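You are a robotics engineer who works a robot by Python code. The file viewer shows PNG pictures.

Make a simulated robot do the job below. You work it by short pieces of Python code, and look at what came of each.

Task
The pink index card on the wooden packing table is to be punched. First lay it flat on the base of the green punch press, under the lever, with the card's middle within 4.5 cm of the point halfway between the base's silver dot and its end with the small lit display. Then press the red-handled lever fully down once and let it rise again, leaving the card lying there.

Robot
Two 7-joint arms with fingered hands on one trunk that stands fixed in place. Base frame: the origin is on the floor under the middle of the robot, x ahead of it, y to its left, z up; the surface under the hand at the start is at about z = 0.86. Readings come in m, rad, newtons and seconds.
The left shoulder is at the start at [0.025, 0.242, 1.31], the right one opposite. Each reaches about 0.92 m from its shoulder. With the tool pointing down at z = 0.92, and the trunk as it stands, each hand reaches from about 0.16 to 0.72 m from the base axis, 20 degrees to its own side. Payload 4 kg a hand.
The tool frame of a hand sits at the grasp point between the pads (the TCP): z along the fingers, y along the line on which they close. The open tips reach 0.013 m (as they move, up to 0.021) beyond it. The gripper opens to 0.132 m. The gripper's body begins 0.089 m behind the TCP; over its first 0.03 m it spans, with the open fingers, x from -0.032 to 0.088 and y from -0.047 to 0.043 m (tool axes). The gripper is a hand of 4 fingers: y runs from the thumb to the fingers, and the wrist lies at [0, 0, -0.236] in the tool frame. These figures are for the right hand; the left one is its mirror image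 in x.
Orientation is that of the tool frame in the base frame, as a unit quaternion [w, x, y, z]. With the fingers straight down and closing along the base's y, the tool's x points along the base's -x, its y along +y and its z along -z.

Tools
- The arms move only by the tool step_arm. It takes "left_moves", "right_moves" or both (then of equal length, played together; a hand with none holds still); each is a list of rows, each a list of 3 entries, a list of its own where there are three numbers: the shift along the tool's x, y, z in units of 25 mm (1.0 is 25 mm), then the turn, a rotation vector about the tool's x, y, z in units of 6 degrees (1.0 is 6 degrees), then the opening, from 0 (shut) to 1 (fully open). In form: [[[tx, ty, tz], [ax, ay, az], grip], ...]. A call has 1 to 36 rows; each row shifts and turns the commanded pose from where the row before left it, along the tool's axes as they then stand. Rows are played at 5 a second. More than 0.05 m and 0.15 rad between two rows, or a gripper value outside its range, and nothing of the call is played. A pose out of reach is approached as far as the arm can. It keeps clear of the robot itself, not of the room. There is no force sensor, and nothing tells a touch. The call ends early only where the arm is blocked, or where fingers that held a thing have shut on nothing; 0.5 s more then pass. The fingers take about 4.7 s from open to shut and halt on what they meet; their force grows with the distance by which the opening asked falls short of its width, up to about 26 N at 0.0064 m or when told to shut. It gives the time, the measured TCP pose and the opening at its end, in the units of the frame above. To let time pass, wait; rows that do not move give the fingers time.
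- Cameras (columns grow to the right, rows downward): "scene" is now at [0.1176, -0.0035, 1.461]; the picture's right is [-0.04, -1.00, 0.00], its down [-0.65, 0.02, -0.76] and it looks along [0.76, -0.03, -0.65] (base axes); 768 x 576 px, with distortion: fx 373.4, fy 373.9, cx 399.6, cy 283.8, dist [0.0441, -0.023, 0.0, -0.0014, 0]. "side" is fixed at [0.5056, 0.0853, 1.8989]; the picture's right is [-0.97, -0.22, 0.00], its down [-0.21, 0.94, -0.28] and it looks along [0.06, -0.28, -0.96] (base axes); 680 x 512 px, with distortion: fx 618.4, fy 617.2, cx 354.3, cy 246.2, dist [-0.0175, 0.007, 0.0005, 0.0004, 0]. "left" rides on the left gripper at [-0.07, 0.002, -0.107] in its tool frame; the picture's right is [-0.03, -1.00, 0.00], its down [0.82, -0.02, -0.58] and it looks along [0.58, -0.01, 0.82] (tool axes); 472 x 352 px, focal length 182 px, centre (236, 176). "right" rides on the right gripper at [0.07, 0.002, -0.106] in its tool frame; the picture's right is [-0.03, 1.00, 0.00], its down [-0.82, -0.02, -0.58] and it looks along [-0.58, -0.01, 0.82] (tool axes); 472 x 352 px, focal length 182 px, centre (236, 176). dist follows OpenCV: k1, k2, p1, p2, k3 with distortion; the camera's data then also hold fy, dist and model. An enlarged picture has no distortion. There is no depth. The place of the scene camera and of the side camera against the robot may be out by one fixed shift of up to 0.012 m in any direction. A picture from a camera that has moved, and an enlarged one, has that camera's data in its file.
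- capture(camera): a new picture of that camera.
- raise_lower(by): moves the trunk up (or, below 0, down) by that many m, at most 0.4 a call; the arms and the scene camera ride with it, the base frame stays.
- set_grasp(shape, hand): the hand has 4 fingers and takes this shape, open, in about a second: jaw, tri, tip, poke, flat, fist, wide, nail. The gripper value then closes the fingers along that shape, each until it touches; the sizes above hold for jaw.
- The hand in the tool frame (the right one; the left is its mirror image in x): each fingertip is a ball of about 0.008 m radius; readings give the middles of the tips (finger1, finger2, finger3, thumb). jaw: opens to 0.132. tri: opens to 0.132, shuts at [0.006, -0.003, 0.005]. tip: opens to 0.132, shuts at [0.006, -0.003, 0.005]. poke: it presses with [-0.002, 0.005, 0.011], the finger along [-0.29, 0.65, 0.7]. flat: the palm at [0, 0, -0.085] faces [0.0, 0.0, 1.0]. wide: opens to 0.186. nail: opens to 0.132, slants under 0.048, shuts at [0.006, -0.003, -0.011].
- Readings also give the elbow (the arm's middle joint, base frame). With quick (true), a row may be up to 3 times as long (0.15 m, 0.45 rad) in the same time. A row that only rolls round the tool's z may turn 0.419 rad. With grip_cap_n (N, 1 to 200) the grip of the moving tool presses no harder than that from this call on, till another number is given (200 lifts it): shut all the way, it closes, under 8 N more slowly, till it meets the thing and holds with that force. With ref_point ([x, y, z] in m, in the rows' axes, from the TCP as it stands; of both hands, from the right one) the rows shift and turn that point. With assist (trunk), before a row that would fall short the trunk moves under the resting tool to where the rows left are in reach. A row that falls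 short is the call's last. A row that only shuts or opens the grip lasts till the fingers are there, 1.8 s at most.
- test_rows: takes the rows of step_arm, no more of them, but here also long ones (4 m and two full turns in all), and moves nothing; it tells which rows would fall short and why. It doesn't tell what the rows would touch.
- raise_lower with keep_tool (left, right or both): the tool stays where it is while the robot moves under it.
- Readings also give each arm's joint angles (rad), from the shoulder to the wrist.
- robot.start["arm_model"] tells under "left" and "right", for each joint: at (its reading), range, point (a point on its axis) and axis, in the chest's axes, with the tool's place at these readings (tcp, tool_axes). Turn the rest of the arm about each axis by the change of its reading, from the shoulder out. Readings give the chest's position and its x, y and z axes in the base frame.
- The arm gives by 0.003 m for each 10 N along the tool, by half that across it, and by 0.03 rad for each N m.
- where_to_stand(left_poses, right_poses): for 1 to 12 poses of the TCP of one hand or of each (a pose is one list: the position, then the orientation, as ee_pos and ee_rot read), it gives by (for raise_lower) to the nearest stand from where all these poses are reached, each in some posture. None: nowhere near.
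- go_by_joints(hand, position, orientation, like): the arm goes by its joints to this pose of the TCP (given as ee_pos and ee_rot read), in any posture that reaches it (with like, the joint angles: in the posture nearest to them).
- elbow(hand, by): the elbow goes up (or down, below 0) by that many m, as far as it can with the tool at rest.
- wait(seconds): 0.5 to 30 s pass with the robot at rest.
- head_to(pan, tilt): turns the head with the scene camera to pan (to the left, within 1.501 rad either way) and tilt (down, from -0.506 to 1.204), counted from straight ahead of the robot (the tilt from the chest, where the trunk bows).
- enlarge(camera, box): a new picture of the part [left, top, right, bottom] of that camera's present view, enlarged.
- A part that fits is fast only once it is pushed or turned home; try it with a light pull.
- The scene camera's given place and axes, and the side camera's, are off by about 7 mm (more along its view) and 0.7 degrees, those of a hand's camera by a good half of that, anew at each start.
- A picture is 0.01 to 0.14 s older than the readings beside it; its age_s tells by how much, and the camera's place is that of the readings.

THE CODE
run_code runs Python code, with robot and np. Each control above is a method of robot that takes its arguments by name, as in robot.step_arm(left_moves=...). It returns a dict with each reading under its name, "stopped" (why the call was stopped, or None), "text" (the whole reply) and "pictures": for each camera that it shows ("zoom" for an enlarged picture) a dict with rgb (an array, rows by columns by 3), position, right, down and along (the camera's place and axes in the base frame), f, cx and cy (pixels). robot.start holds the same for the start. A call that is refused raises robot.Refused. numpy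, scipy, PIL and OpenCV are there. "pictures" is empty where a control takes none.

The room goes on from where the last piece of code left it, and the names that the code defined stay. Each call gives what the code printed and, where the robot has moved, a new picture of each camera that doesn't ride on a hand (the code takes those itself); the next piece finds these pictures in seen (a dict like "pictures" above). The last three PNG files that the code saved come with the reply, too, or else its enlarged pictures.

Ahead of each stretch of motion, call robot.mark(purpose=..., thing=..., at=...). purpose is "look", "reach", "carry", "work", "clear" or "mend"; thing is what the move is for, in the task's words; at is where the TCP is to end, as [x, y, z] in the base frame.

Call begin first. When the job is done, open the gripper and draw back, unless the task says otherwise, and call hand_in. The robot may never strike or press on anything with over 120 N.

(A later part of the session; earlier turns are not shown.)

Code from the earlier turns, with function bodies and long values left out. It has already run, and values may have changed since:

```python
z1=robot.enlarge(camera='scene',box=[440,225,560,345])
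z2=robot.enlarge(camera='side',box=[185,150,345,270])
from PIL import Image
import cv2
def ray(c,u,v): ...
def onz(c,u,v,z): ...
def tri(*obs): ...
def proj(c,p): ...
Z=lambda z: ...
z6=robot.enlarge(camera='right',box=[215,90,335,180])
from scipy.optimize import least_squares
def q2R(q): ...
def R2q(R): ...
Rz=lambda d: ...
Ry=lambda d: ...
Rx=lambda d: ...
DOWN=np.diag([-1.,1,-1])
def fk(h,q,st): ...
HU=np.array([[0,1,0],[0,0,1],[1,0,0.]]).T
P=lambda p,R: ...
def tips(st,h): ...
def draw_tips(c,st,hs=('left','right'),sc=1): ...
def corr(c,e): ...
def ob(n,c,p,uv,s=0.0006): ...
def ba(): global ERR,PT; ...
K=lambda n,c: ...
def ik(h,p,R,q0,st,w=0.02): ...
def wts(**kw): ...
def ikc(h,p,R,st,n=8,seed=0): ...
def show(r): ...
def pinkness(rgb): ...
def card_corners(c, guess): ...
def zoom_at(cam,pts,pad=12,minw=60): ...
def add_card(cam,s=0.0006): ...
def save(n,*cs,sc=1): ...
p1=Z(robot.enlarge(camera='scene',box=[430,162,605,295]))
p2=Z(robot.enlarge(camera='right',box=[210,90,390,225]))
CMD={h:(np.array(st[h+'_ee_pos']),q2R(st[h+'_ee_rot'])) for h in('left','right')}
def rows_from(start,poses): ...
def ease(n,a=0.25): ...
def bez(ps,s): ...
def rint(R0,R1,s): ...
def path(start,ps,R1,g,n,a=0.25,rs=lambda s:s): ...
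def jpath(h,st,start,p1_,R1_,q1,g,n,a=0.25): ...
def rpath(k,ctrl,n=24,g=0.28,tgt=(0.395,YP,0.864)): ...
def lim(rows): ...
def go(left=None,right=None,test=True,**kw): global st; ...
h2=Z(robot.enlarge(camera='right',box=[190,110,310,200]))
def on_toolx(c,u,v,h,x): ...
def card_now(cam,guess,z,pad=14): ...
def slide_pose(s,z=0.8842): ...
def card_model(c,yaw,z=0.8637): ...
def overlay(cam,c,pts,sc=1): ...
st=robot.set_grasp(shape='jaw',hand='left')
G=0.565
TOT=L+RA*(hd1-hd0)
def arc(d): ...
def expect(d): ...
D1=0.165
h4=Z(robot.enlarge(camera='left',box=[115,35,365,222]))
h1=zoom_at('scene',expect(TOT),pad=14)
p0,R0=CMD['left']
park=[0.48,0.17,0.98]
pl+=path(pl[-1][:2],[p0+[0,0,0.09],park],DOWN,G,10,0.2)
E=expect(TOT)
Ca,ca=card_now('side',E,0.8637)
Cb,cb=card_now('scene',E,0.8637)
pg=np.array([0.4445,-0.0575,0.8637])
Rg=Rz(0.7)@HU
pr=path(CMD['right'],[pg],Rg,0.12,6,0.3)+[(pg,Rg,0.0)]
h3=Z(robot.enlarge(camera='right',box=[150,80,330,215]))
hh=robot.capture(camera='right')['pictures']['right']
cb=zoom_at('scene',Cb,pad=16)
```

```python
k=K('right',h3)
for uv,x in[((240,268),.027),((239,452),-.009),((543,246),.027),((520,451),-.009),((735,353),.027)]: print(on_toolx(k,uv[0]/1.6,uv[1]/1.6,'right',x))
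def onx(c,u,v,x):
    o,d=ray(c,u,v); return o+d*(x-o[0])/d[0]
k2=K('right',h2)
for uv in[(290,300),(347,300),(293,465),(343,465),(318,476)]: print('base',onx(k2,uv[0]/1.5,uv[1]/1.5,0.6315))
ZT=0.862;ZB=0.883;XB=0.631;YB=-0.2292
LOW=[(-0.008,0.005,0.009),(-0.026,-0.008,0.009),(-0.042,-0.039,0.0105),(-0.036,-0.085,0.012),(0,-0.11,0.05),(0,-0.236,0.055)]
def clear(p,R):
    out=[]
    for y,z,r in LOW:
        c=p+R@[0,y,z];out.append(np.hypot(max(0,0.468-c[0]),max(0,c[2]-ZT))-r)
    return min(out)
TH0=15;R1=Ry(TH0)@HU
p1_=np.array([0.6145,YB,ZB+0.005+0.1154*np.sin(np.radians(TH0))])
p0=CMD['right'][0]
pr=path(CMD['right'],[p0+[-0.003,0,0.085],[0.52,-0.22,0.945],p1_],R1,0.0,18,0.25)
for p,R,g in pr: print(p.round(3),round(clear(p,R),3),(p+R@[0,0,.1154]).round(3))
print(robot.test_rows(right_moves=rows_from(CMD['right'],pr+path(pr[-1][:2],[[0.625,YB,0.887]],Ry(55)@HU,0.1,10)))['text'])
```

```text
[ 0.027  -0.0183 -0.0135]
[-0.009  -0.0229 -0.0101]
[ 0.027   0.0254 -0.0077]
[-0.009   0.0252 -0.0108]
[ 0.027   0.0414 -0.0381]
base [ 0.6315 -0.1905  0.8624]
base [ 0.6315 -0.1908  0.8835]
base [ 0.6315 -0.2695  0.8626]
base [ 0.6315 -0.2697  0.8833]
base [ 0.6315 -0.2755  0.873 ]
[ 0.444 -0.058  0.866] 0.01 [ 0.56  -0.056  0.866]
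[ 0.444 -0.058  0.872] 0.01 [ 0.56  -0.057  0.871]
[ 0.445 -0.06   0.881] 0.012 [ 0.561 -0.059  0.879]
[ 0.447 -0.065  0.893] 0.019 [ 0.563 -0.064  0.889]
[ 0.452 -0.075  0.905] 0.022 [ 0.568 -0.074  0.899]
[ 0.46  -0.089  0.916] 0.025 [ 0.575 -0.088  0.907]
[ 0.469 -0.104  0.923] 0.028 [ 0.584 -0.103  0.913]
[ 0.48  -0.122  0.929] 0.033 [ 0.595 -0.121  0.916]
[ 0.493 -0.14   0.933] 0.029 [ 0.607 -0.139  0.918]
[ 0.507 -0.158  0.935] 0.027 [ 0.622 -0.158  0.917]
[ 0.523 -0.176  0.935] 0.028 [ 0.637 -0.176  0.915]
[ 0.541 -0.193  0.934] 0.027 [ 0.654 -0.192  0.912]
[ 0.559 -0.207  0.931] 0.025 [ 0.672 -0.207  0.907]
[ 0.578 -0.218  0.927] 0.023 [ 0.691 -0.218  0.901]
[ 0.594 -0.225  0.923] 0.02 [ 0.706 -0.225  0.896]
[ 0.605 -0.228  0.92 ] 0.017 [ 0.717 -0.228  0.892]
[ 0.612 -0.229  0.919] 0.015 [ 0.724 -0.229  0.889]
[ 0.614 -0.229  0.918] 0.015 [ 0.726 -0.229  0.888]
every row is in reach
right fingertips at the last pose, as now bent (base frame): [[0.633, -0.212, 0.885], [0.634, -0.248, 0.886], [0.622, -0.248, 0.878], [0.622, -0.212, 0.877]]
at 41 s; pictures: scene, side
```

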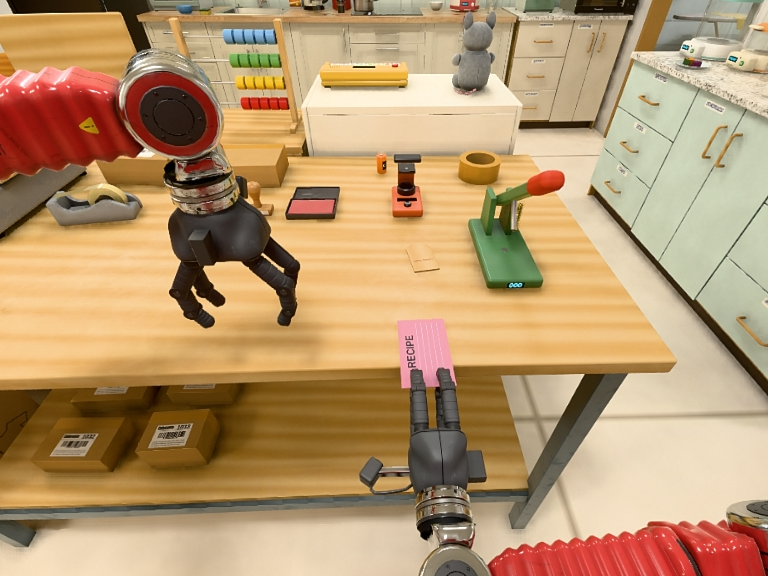

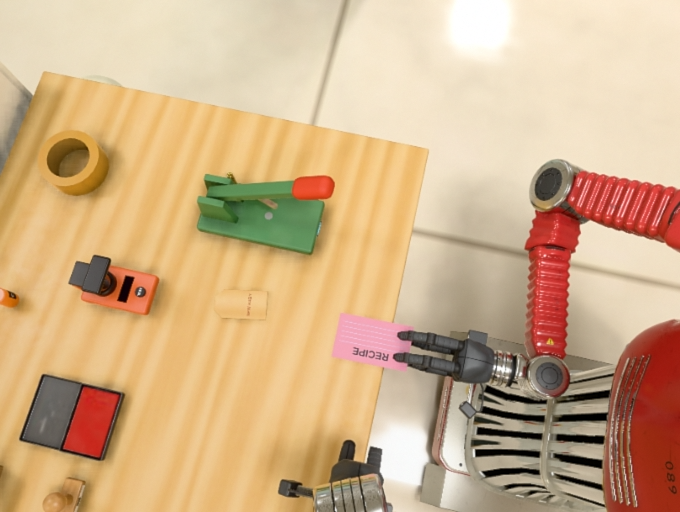

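```python
B=[p0,p0+[-0.003,0,0.085],[0.52,-0.22,0.945],p1_];Rs=CMD['right'][1]
carry=lambda s:(bez(B,s),rint(Rs,R1,s),0.0)
robot.mark(purpose='carry',thing='pink index card',at=[0.625,YB,0.886])
go(right=[carry(0.55*s) for s in ease(10,0.25)])
def held():
    R=q2R(st['right_ee_rot']);return np.array([st['right_ee_pos']+R@[x,0,z] for x,z in((.038,-.0116),(.038,.1154),(-.038,.1154),(-.038,-.0116))])
hh=robot.capture(camera='right')['pictures']['right'];cb=zoom_at('scene',held(),pad=16)
save('a.png',overlay('scene',cb,held()),overlay('right',hh,held(),1.6))
```

```text
t 43.0 stopped None chest [0.0235, -0.0001, 1.1587]
right pos [0.5055, -0.1516, 0.9329] err [ 0.0029  0.0008 -0.0014] rot err [ 0.29 -0.05  0.06] open 0.0005
  tips [[0.0178, 0.0059, 0.0046], [-0.0179, 0.0058, 0.0049], [-0.0178, -0.0074, 0.0057], [0.0182, -0.0081, 0.0052]] q [0.819, 0.812, -1.421, 2.381, -0.579, -1.501, 1.491] elbow [0.2234, -0.479, 0.9675]
at 43 s; pictures: scene, side, a.png
```

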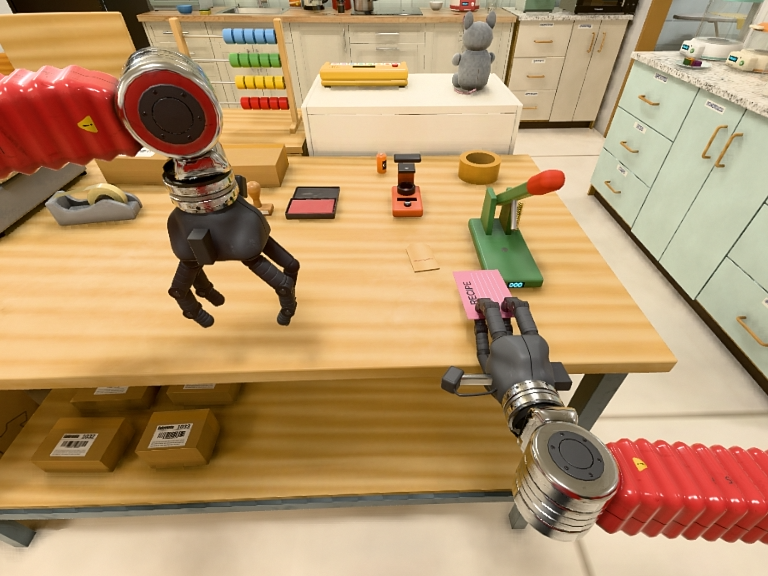

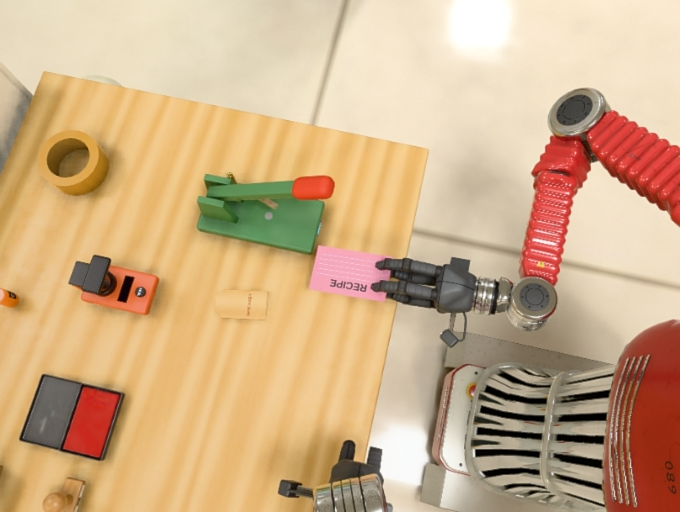

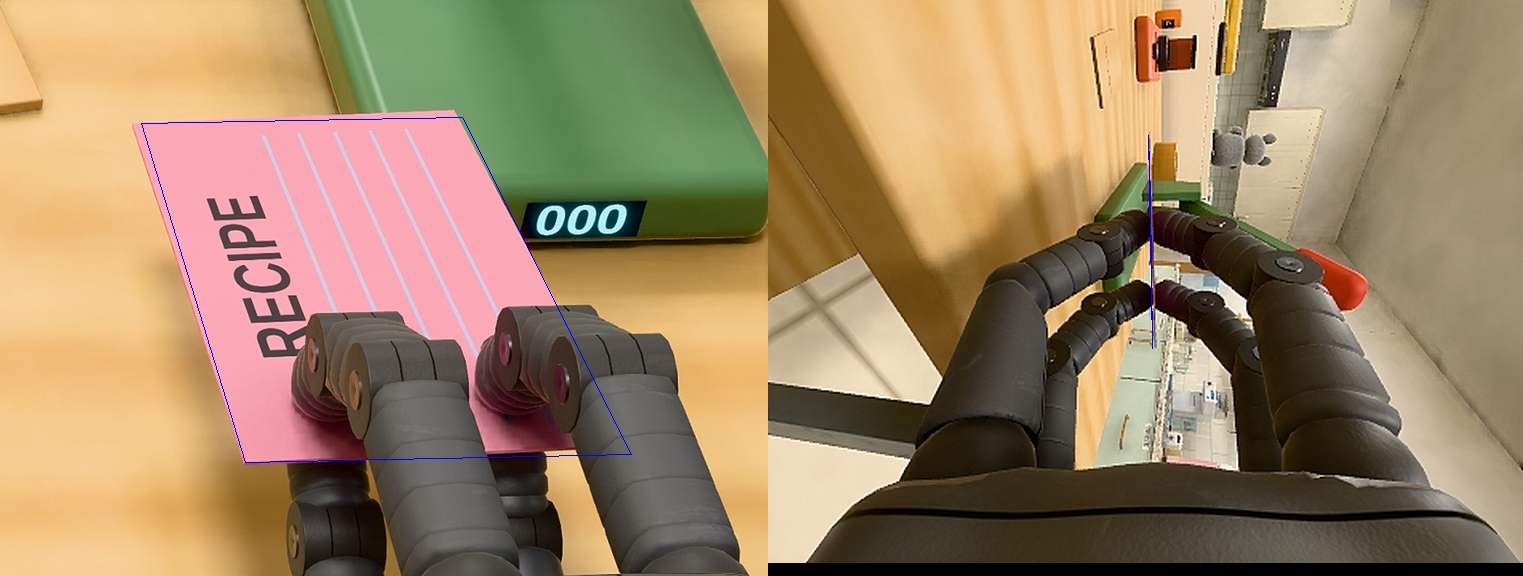

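```python
def carry2(u):
    p,R,g=carry(0.55+0.45*u);return (p+u*np.array([-0.0015,0,-0.003]),Rz(-0.7*u)@R,0.0)
go(right=[carry2(u) for u in ease(11,0.3)])
hh=Z(robot.enlarge(camera='right',box=[100,50,370,252]));cb=zoom_at('scene',held(),pad=16);ca=zoom_at('side',held(),pad=25)
save('a.png',overlay('scene',cb,held()),overlay('side',ca,held()));save('b.png',hh,sc=2)
```

```text
t 45.5 stopped None chest [0.0231, 0.0003, 1.1579]
right pos [0.6127, -0.2282, 0.9132] err [-0.0003  0.001  -0.0017] rot err [0.02 0.17 0.  ] open 0.0005
  tips [[0.0178, 0.0059, 0.0046], [-0.0179, 0.0058, 0.0049], [-0.0178, -0.0074, 0.0057], [0.0182, -0.0081, 0.0052]] q [0.963, 0.939, -1.326, 2.117, -0.248, -1.154, 1.531] elbow [0.2256, -0.511, 1.0152]
at 45 s; pictures: scene, side, a.png, b.png
```

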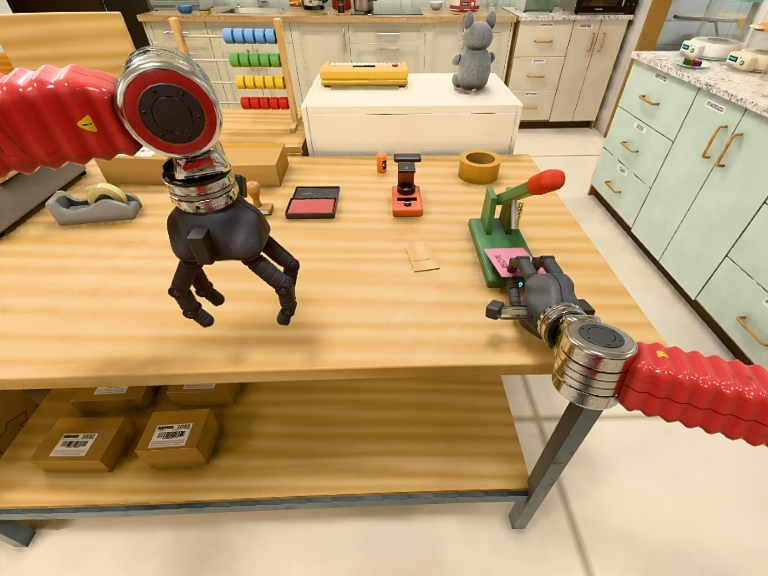

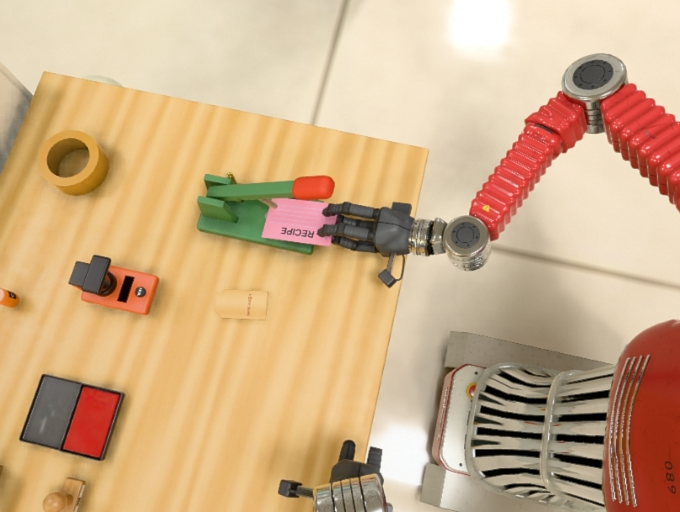

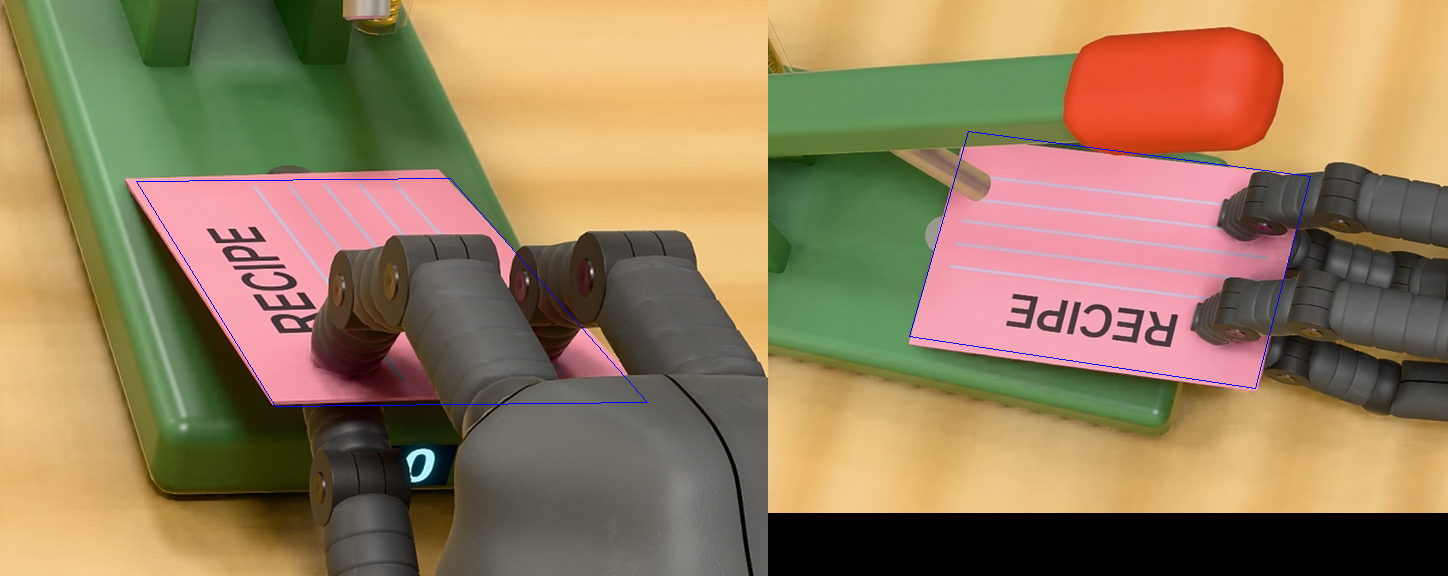

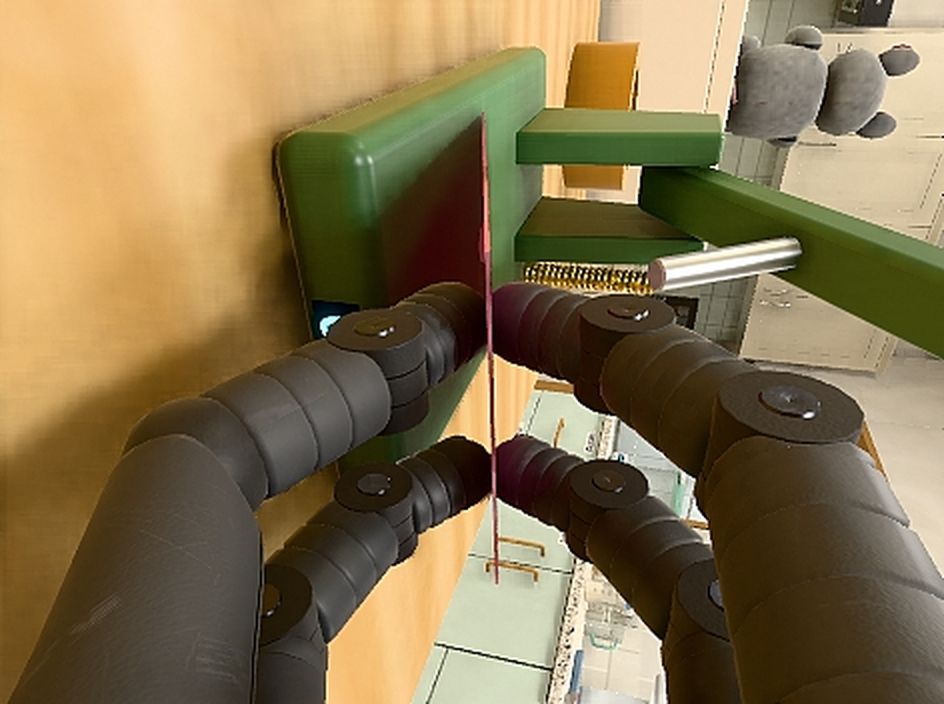

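```python
OP=0.027;GO=OP/0.132
b0=CMD['right'][0]+CMD['right'][1]@[0,-0.008,0.005];b1=np.array([0.6185,b0[1],0.8737])
pr=[]
for i,s in enumerate(ease(13,0.3)):
    R=Rz(-0.7)@Ry(15+35*s)@HU;op=min(OP,0.028*0.2*(i+1))
    pr.append((b0+(b1-b0)*s-R@[0,-0.008-op/2,0.005],R,GO))
    print(pr[-1][0].round(4),round(15+35*s,1))
go(right=pr)
print(tips(st,'right'))
E=card_model([0.672,YB],90,0.8842)
hh=Z(robot.enlarge(camera='right',box=[100,50,370,252]));cb=zoom_at('scene',E,pad=16);ca=zoom_at('side',E,pad=25)
save('a.png',overlay('scene',cb,E),overlay('side',ca,E));save('b.png',overlay('right',hh,E,2))
```

```text
[ 0.6139 -0.2292  0.9171] 15.5
[ 0.6151 -0.2292  0.9185] 17.0
[ 0.6168 -0.2292  0.9189] 19.4
[ 0.6192 -0.2293  0.9182] 22.9
[ 0.6219 -0.2293  0.9165] 26.7
[ 0.6236 -0.2293  0.9126] 30.6
[ 0.6253 -0.2293  0.9086] 34.4
[ 0.627  -0.2293  0.9045] 38.3
[ 0.6286 -0.2294  0.9002] 42.1
[ 0.63   -0.2294  0.8964] 45.6
[ 0.631  -0.2294  0.8936] 48.0
[ 0.6316 -0.2294  0.8919] 49.5
[ 0.6318 -0.2294  0.8914] 50.0
t 48.3 stopped None chest [0.0223, -0.0001, 1.1598]
right pos [0.6324, -0.2308, 0.8905] err [ 0.0006 -0.0014 -0.0009] rot err [ 0.04 -0.02  0.11] open 0.0277
  tips [[0.0184, 0.0211, 0.0047], [-0.0176, 0.021, 0.0046], [-0.018, -0.0215, 0.0048], [0.0186, -0.0214, 0.0049]] q [1.236, 0.85, -1.281, 1.902, 0.695, -1.272, 1.093] elbow [0.2787, -0.487, 1.0653]
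[[ 0.6518 -0.2126  0.9005]
 [ 0.6513 -0.2486  0.9005]
 [ 0.6188 -0.2486  0.873 ]
 [ 0.6194 -0.2121  0.873 ]]
at 48 s; pictures: scene, side, a.png, b.png
```

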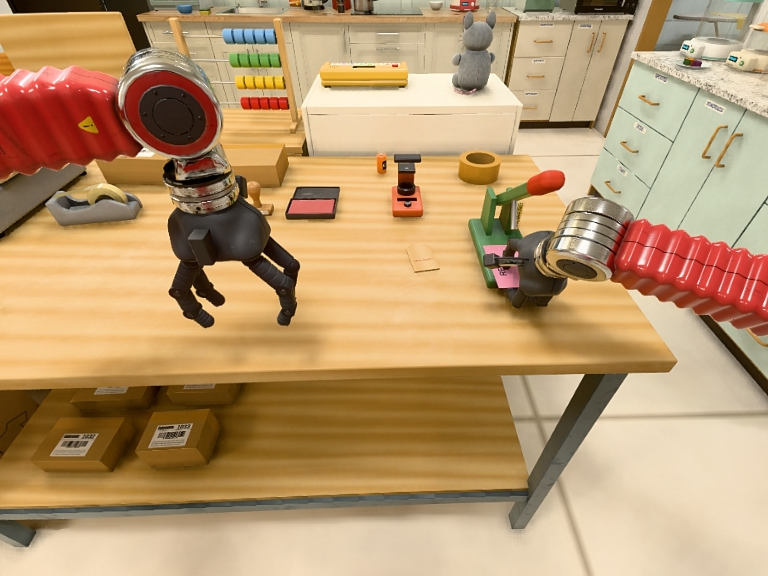

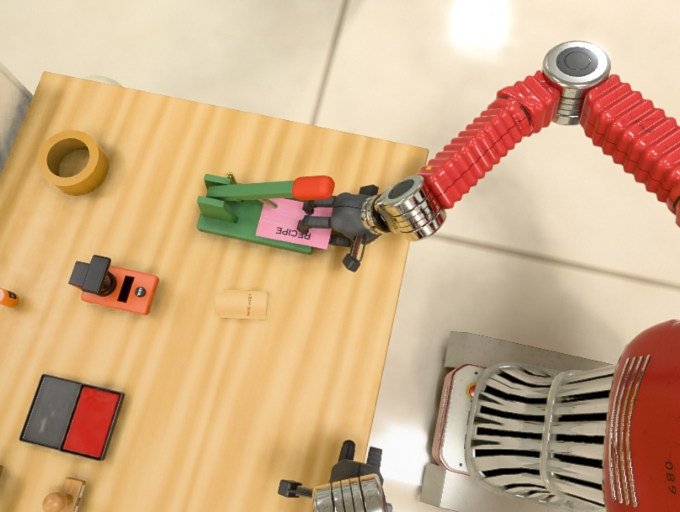

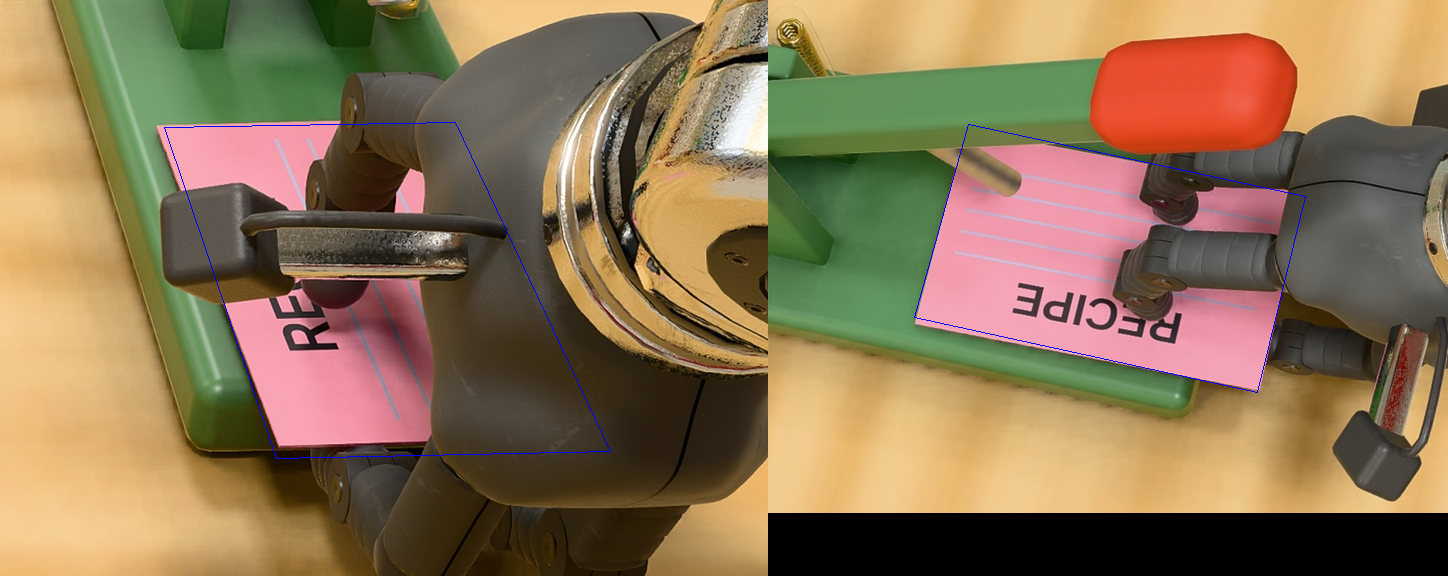

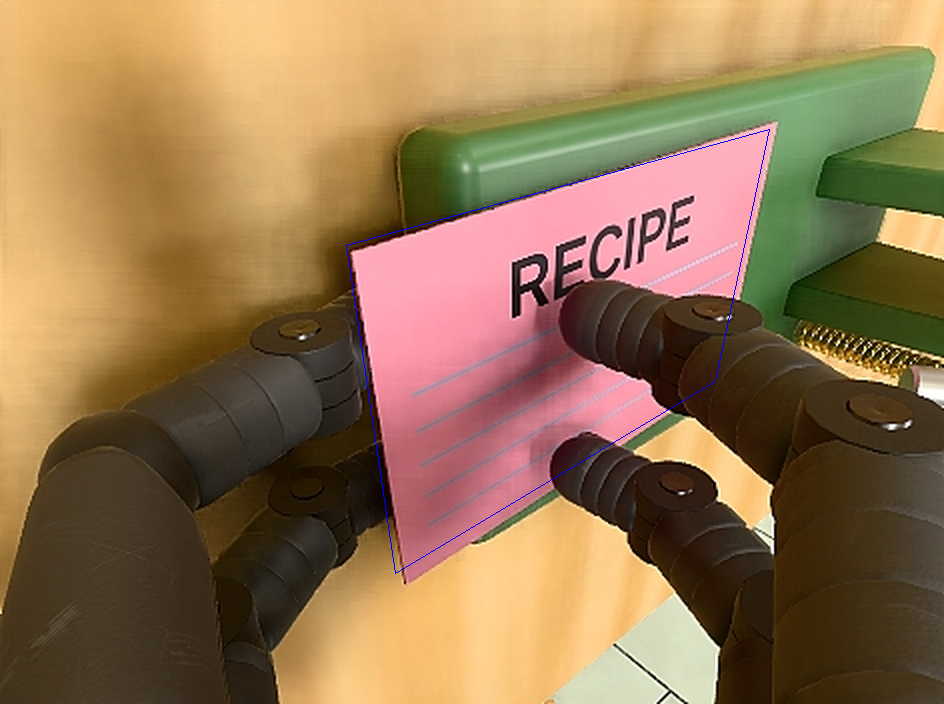

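```python
ks,kd,kr=K('scene',cb),K('side',ca),K('right',hh)
print(tri((ks,279,446),(kd,1257-768,392),(kr,353/2,252/2)))
print(tri((ks,157,126),(kd,915-768,324),(kr,776/2,123/2)))
print(onz(kr,406/2,584/2,0.8842),onz(kr,406/2,584/2,0.887),onz(kr,353/2,252/2,0.8842),onz(kr,776/2,123/2,0.8842))
R=q2R(st['right_ee_rot'])
for uv,x in[((299,330),.027),((311,489),-.009),((712,312),.027),((675,482),-.009)]:
    q=on_toolx(kr,uv[0]/2,uv[1]/2,'right',x);print(q,st['right_ee_pos']+R@q)
h7=Z(robot.enlarge(camera='right',box=[160,100,260,175]));h8=Z(robot.enlarge(camera='right',box=[160,155,260,230]))
h9=zoom_at('scene',[[0.61,-0.2,0.88]],pad=20,minw=50)
save('a.png',h7,h8,sc=1.5);save('b.png',h9)
```

```text
(array([ 0.608 , -0.1908,  0.888 ]), [0.0003, 0.0006, 0.0006])
(array([ 0.7344, -0.1889,  0.8858]), [0.0002, 0.0003, 0.0004])
[ 0.6107 -0.2725  0.8842] [ 0.6092 -0.2689  0.887 ] [ 0.6096 -0.1925  0.8842] [ 0.738  -0.1899  0.8842]
[ 0.027  -0.0314 -0.0155] [ 0.5987 -0.2034  0.8822]
[-0.009  -0.0362 -0.0131] [ 0.5962 -0.2394  0.8772]
[ 0.027   0.0376 -0.0116] [ 0.654  -0.204   0.9236]
[-0.009   0.0368 -0.0126] [ 0.6524 -0.24    0.9238]
at 48 s; pictures: a.png, b.png
```

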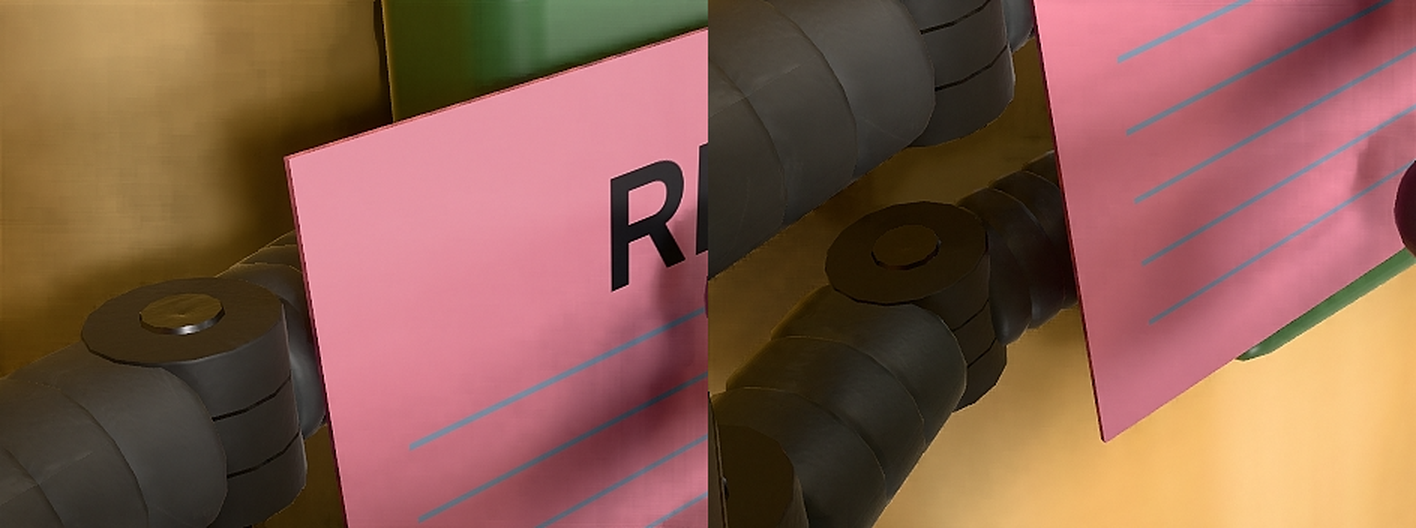

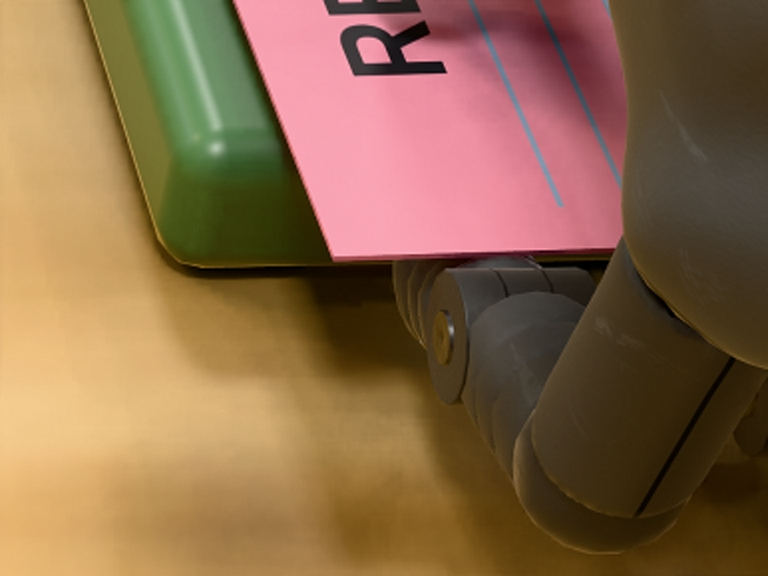

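```python
BL=np.array([0,-0.0215,0.005]);b0=CMD['right'][0]+CMD['right'][1]@BL
def bp(dx,dz,th,g=GO):
    R=Rz(-0.7)@Ry(th)@HU;return (b0+[dx,0,dz]-R@BL,R,g)
robot.mark(purpose='clear',thing='pink index card',at=bp(-0.03,-0.0024,41)[0].tolist())
go(right=[bp(0,-0.0008,48),bp(0,-0.0018,44.5),bp(0,-0.0024,41.5),bp(-0.002,-0.0024,41),bp(-0.005,-0.0024,41)])
print(tips(st,'right'))
hh=Z(robot.enlarge(camera='right',box=[100,50,370,252]));cb=zoom_at('scene',E,pad=16);ca=zoom_at('side',E,pad=25)
save('a.png',overlay('scene',cb,E),overlay('side',ca,E));save('b.png',overlay('right',hh,E,2))
```

```text
t 49.6 stopped None chest [0.022, -0.0003, 1.1598]
right pos [0.6226, -0.2311, 0.8906] err [-0.0012 -0.0017 -0.0002] rot err [-0.24  0.37  0.06] open 0.0277
  tips [[0.0184, 0.0211, 0.0047], [-0.0176, 0.021, 0.0046], [-0.018, -0.0215, 0.0048], [0.0186, -0.0214, 0.0049]] q [1.159, 0.894, -1.29, 2.005, 0.466, -1.225, 1.208] elbow [0.2614, -0.4991, 1.0511]
[[ 0.6403 -0.2128  0.9033]
 [ 0.6397 -0.2488  0.9034]
 [ 0.6118 -0.2491  0.8714]
 [ 0.6123 -0.2125  0.8712]]
at 50 s; pictures: scene, side, a.png, b.png
```

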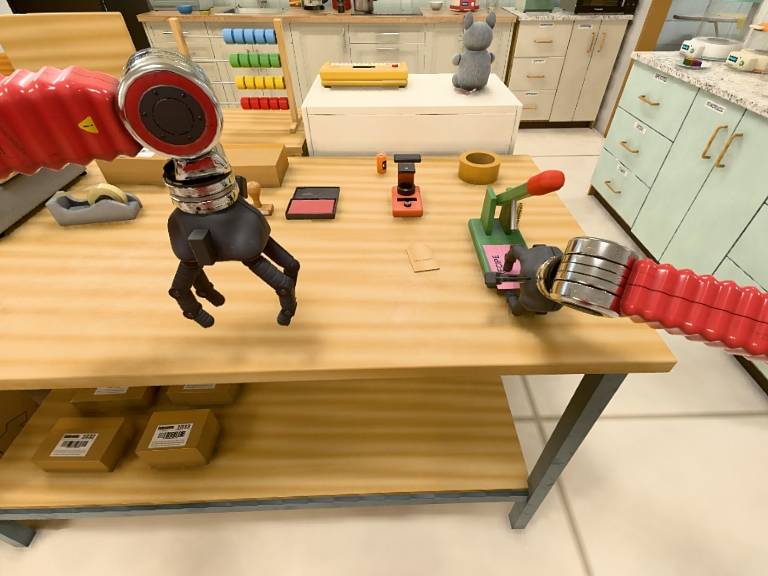

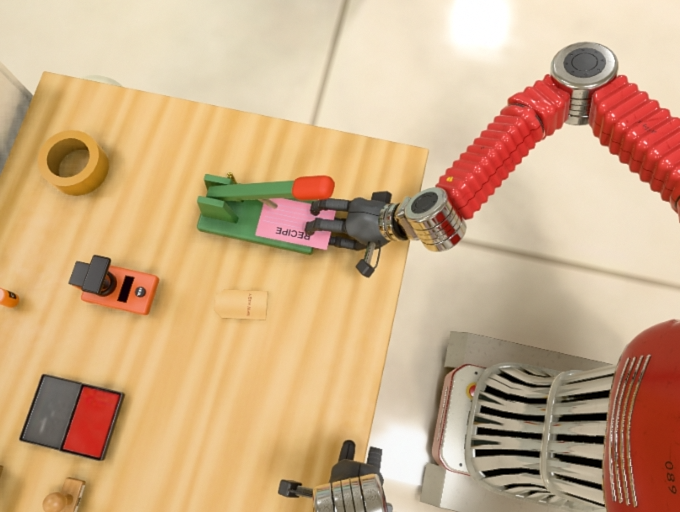

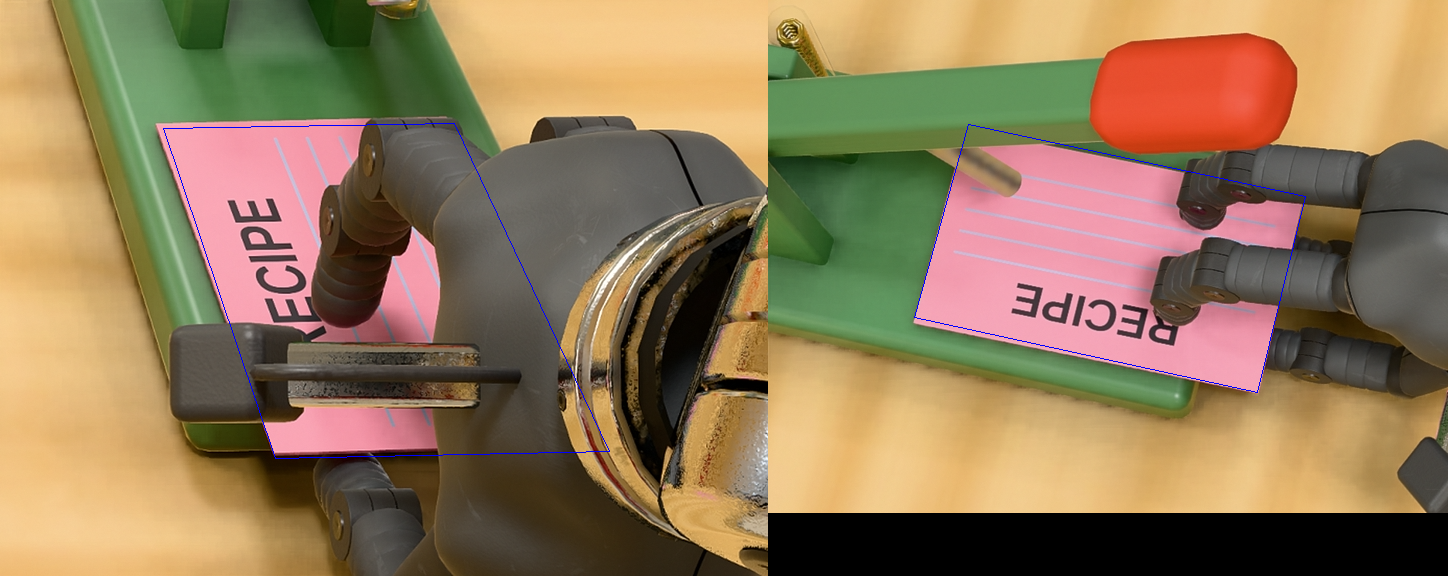

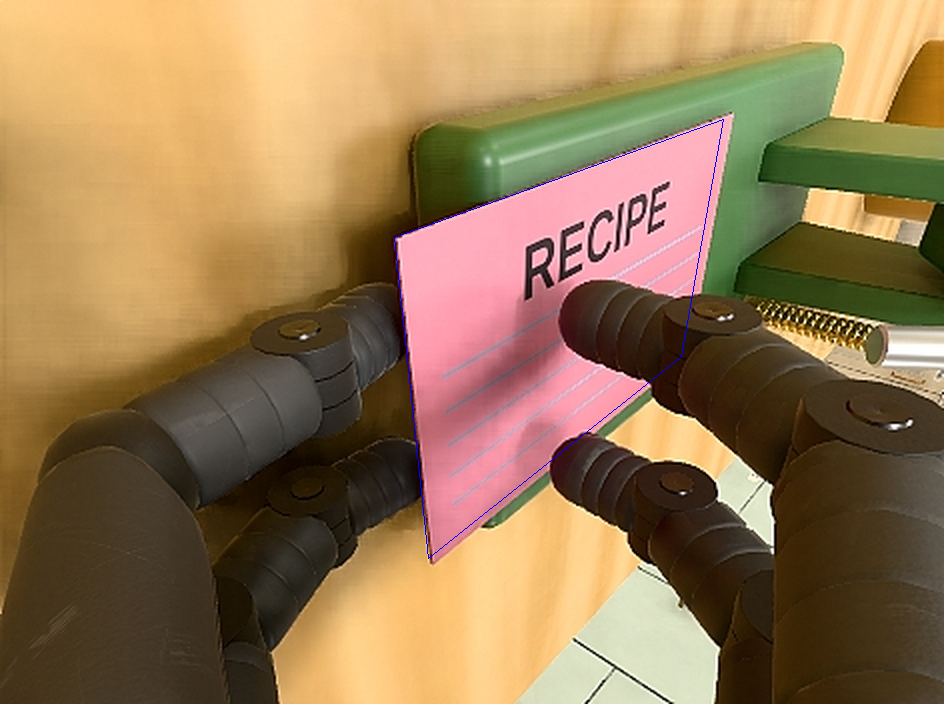

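```python
def red_contour(c):
    r=c['rgb'].astype(int);m=((r[...,0]>110)&(r[...,0]>2.0*r[...,1])&(r[...,0]>2.0*r[...,2])).astype(np.uint8)
    m=cv2.morphologyEx(m,cv2.MORPH_CLOSE,np.ones((5,5)))
    cn,_=cv2.findContours(m,cv2.RETR_EXTERNAL,cv2.CHAIN_APPROX_NONE)
    g=proj(c,[0.628,-0.229,1.07]);cn=max(cn,key=lambda q:cv2.pointPolygonTest(q,(float(g[0]),float(g[1])),True));return cn[:,0].astype(float)
views=[K('scene',Z(z1)),K('side',Z(z2)),K('scene',p1),K('right',p2),K('right',Z(z6))]
dirs=np.array([[np.cos(t),np.sin(t)] for t in np.linspace(0,2*np.pi,36,endpoint=False)])
sup=[(red_contour(c)@dirs.T).max(0)+.5 for c in views]
def fh(x):
    cen=x[:3];Rl=Ry(x[3]);r=[]
    for c,s in zip(views,sup):
        for d,si in zip(dirs,s):
            n=c['f']*(d[0]*c['right']+d[1]*c['down'])+(d@[c['cx'],c['cy']]-si)*c['along'];n/=np.linalg.norm(n)
            r.append(n@(cen-c['position'])+abs(Rl.T@n)@(x[4:7]-x[7])+x[7])
    return np.array(r)
s=least_squares(fh,[0.628,-0.229,1.07,35,0.028,0.016,0.014,0.008],x_scale=[.01]*3+[10]+[.01]*4);print(s.x,s.fun.std())
def ony(c,u,v,y):
    o,d=ray(c,u,v); return o+d*(y-o[1])/d[1]
kp=K('scene',p1)
a=[ony(kp,*uv,YB+0.010) for uv in[(297,168),(425,106),(320,188),(455,142)]];print(np.array(a))
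print(np.degrees(np.arctan2(a[1][2]-a[0][2],a[0][0]-a[1][0])),np.degrees(np.arctan2(a[3][2]-a[2][2],a[2][0]-a[3][0])))
a1,a2=K('scene',Z(z1)),K('side',Z(z2))
print('pin tip',tri((a1,366,281),(a2,386,241),(kp,369,290)),'pin top',ony(kp,372,165,YB))
print('cheek',tri((a1,278,140),(a2,160,243)),tri((a1,263,88),(a2,53,219)))
hh=Z(robot.enlarge(camera='right',box=[270,50,470,200]));cb=Z(robot.enlarge(camera='scene',box=[465,160,575,243]))
save('a.png',cb,overlay('right',hh,[[0.804,-0.204,0.935],[0.804,-0.204,0.955]],1.6))
```

```text
[ 0.6305 -0.2294  1.0671 35.0068  0.0347  0.0166  0.0136  0.0115] 0.000491328243189272
[[ 0.7944 -0.2192  0.9486]
 [ 0.6664 -0.2192  1.0441]
 [ 0.7583 -0.2192  0.9589]
 [ 0.6334 -0.2192  1.0476]]
36.70972687753395 35.36168856777262
pin tip (array([ 0.7017, -0.2292,  0.9439]), [0.0002, 0.0004, 0.0004]) pin top [ 0.7306 -0.2292  0.9851]
cheek (array([ 0.7823, -0.2037,  0.9612]), [0.0006, 0.0006]) (array([ 0.8255, -0.2046,  0.96  ]), [0.0005, 0.0005])
at 50 s; pictures: a.png
```

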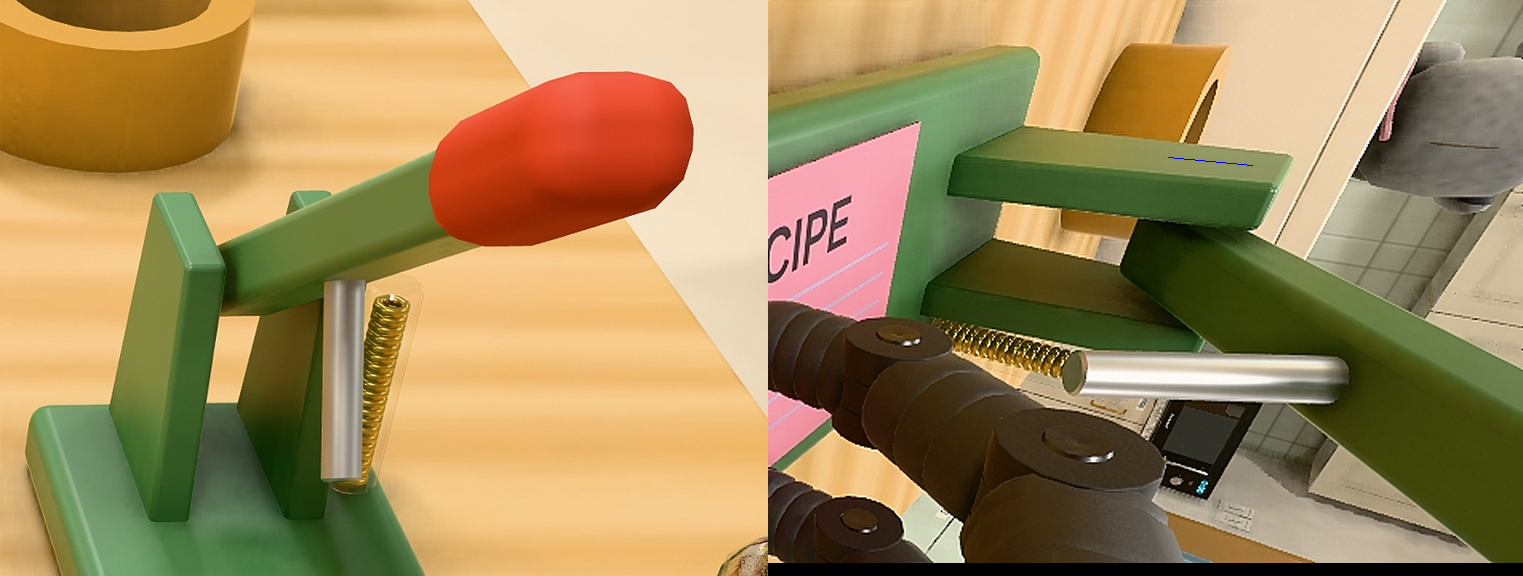

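```python
PIV=np.array([0.804,-0.2294,0.9456])
def lever_pose(a,extra=0):
    t=np.radians(a);return (PIV+[-0.228*np.cos(t)+0.0226*np.sin(t)+0.018,0,0.228*np.sin(t)+0.0226*np.cos(t)+0.005+extra],DOWN,0.0)
def hand_spheres(op):
    S=[]
    for x in(.018,-.018):
        for sg in(1,-1): S+=[(x,sg*(.008+op/2),.005,.0095),(x,sg*(.026+op*.43),-.01,.01),(x,sg*(.042+op*.22),-.04,.012),(x,sg*.036,-.08,.013)]
    return S+[(0,0,-.11,.05),(-.045,0,-.11,.025),(.07,0,-.11,.025),(0,0,-.17,.035),(0,0,-.236,.06)]
def lever_clear(p,R,op):
    out=[];Rl=Ry(35)
    for x,y,z,r in hand_spheres(op):
        c=p+R@[x,y,z];q=Rl.T@(c-PIV)-[-0.1235,0,0];out.append(np.linalg.norm(np.maximum(abs(q)-[.1235,.017,.014],0))-r)
    return min(out)
def card_clear(p,R,op):
    return min(np.linalg.norm(np.maximum(abs(p+R@[x,y,z]-[0.672,YB,0.8836])-[.0635,.04,.0006],0))-r for x,y,z,r in hand_spheres(op))
p0,R0=CMD['right']
pr=[(p0+[-d,0,dz],R0,GO) for d,dz in((0.004,0),(0.011,0),(0.020,0.001))]
top=lever_pose(35,0.012)[0];q0=pr[-1][0]
ss=np.cumsum(np.minimum(1,np.minimum((np.arange(20)+3)/6,(20-np.arange(20)-.5)/6)));ss/=ss[-1]
pr+=[(bez([q0,q0+[-0.07,0,0.04],[0.49,-0.2294,1.20],top],s),rint(R0,DOWN,min(1,s/0.95)),0.0 if s>0.15 else GO) for s in ss]
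for i,(p,R,g) in enumerate(pr): print(p.round(3),round(lever_clear(p,R,.027 if i<14 else 0),3),round(card_clear(p,R,.027),3))
rr=rows_from(CMD['right'],pr+[lever_pose(a) for a in(35,28,21,14,7,0,-2)]);print(lim(rr),robot.test_rows(right_moves=rr)['text'])
```

```text
[ 0.62  -0.229  0.891] 0.073 0.002
[ 0.613 -0.229  0.891] 0.077 0.004
[ 0.604 -0.229  0.892] 0.081 0.009
[ 0.597 -0.229  0.896] 0.08 0.012
[ 0.589 -0.229  0.904] 0.076 0.019
[ 0.579 -0.229  0.916] 0.07 0.031
[ 0.568 -0.229  0.935] 0.059 0.049
[ 0.559 -0.229  0.955] 0.046 0.07
[ 0.551 -0.229  0.978] 0.03 0.092
[ 0.545 -0.229  1.002] 0.017 0.115
[ 0.542 -0.229  1.026] 0.018 0.138
[ 0.54  -0.229  1.05 ] 0.013 0.16
[ 0.542 -0.229  1.072] 0.015 0.18
[ 0.546 -0.229  1.092] 0.019 0.198
[ 0.554 -0.229  1.108] 0.025 0.212
[ 0.565 -0.229  1.12 ] 0.022 0.223
[ 0.579 -0.229  1.128] 0.019 0.229
[ 0.596 -0.229  1.129] 0.017 0.23
[ 0.613 -0.229  1.127] 0.018 0.228
[ 0.627 -0.229  1.122] 0.009 0.223
[ 0.639 -0.229  1.117] 0.008 0.218
[ 0.646 -0.229  1.113] 0.009 0.215
[ 0.648 -0.229  1.112] 0.009 0.213
(np.float64(0.02797455918026935), np.float64(0.11538844474399258)) every row is in reach
right fingertips at the last pose, as now bent (base frame): [[0.576, -0.209, 0.959], [0.612, -0.209, 0.959], [0.612, -0.251, 0.959], [0.576, -0.251, 0.959]]
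at 50 s; pictures: scene, side
```

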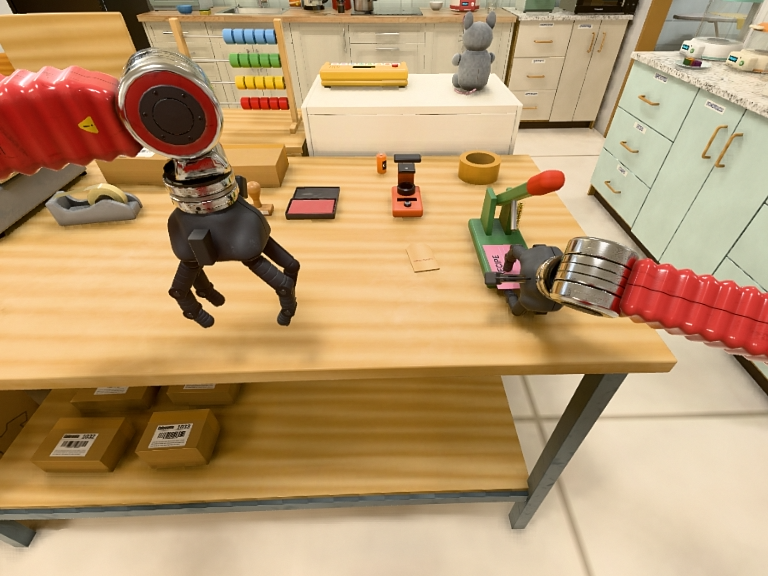

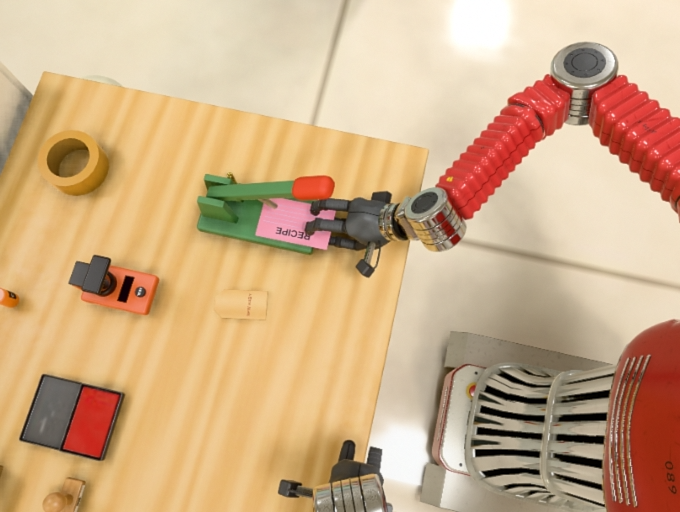

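```python
pr=pr[:3]+[(bez([q0,q0+[-0.075,0,0.04],[0.475,-0.2294,1.215],top],s),rint(R0,DOWN,min(1,s/0.95)),0.0 if s>0.15 else GO) for s in ss]
print([round(lever_clear(p,R,.027 if i<14 else 0),3) for i,(p,R,g) in enumerate(pr)])
robot.mark(purpose='reach',thing='red-handled lever',at=top.tolist())
go(right=pr,grip_cap_n=200)
print(tips(st,'right'))
Cc,cb=card_now('scene',E,0.8845);print(Cc,Cc.mean(0))
hh=Z(robot.enlarge(camera='right',box=[110,30,370,225]));cb=Z(robot.enlarge(camera='scene',box=[420,130,650,302]))
save('a.png',cb,Image.fromarray(hh['rgb']).resize((755,563),Image.LANCZOS))
```

```text
[np.float64(0.073), np.float64(0.077), np.float64(0.081), np.float64(0.08), np.float64(0.077), np.float64(0.07), np.float64(0.06), np.float64(0.046), np.float64(0.031), np.float64(0.022), np.float64(0.022), np.float64(0.021), np.float64(0.024), np.float64(0.029), np.float64(0.035), np.float64(0.032), np.float64(0.027), np.float64(0.021), np.float64(0.022), np.float64(0.011), np.float64(0.008), np.float64(0.009), np.float64(0.009)]
t 54.7 stopped None chest [0.0223, -0.0002, 1.1597]
right pos [0.6496, -0.2297, 1.1081] err [ 0.0014 -0.0003 -0.0038] rot err [-0.23  0.11 -0.23] open 0.0001
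  tips [[0.0174, 0.0086, 0.0049], [-0.0184, 0.0048, 0.0047], [-0.0177, -0.0072, 0.0043], [0.0177, -0.0046, 0.0052]] q [1.932, 0.421, -1.517, 0.925, 1.674, -1.859, -1.042] elbow [0.3648, -0.3599, 1.2531]
[[ 0.6322 -0.2211  1.1032]
 [ 0.668  -0.225   1.1033]
 [ 0.6673 -0.237   1.1038]
 [ 0.6319 -0.2342  1.103 ]]
[[ 0.6094 -0.1909  0.8845]
 [ 0.7371 -0.1891  0.8845]
 [ 0.7378 -0.2655  0.8845]
 [ 0.6103 -0.2674  0.8845]] [ 0.6736 -0.2283  0.8845]
at 55 s; pictures: scene, side, a.png
```

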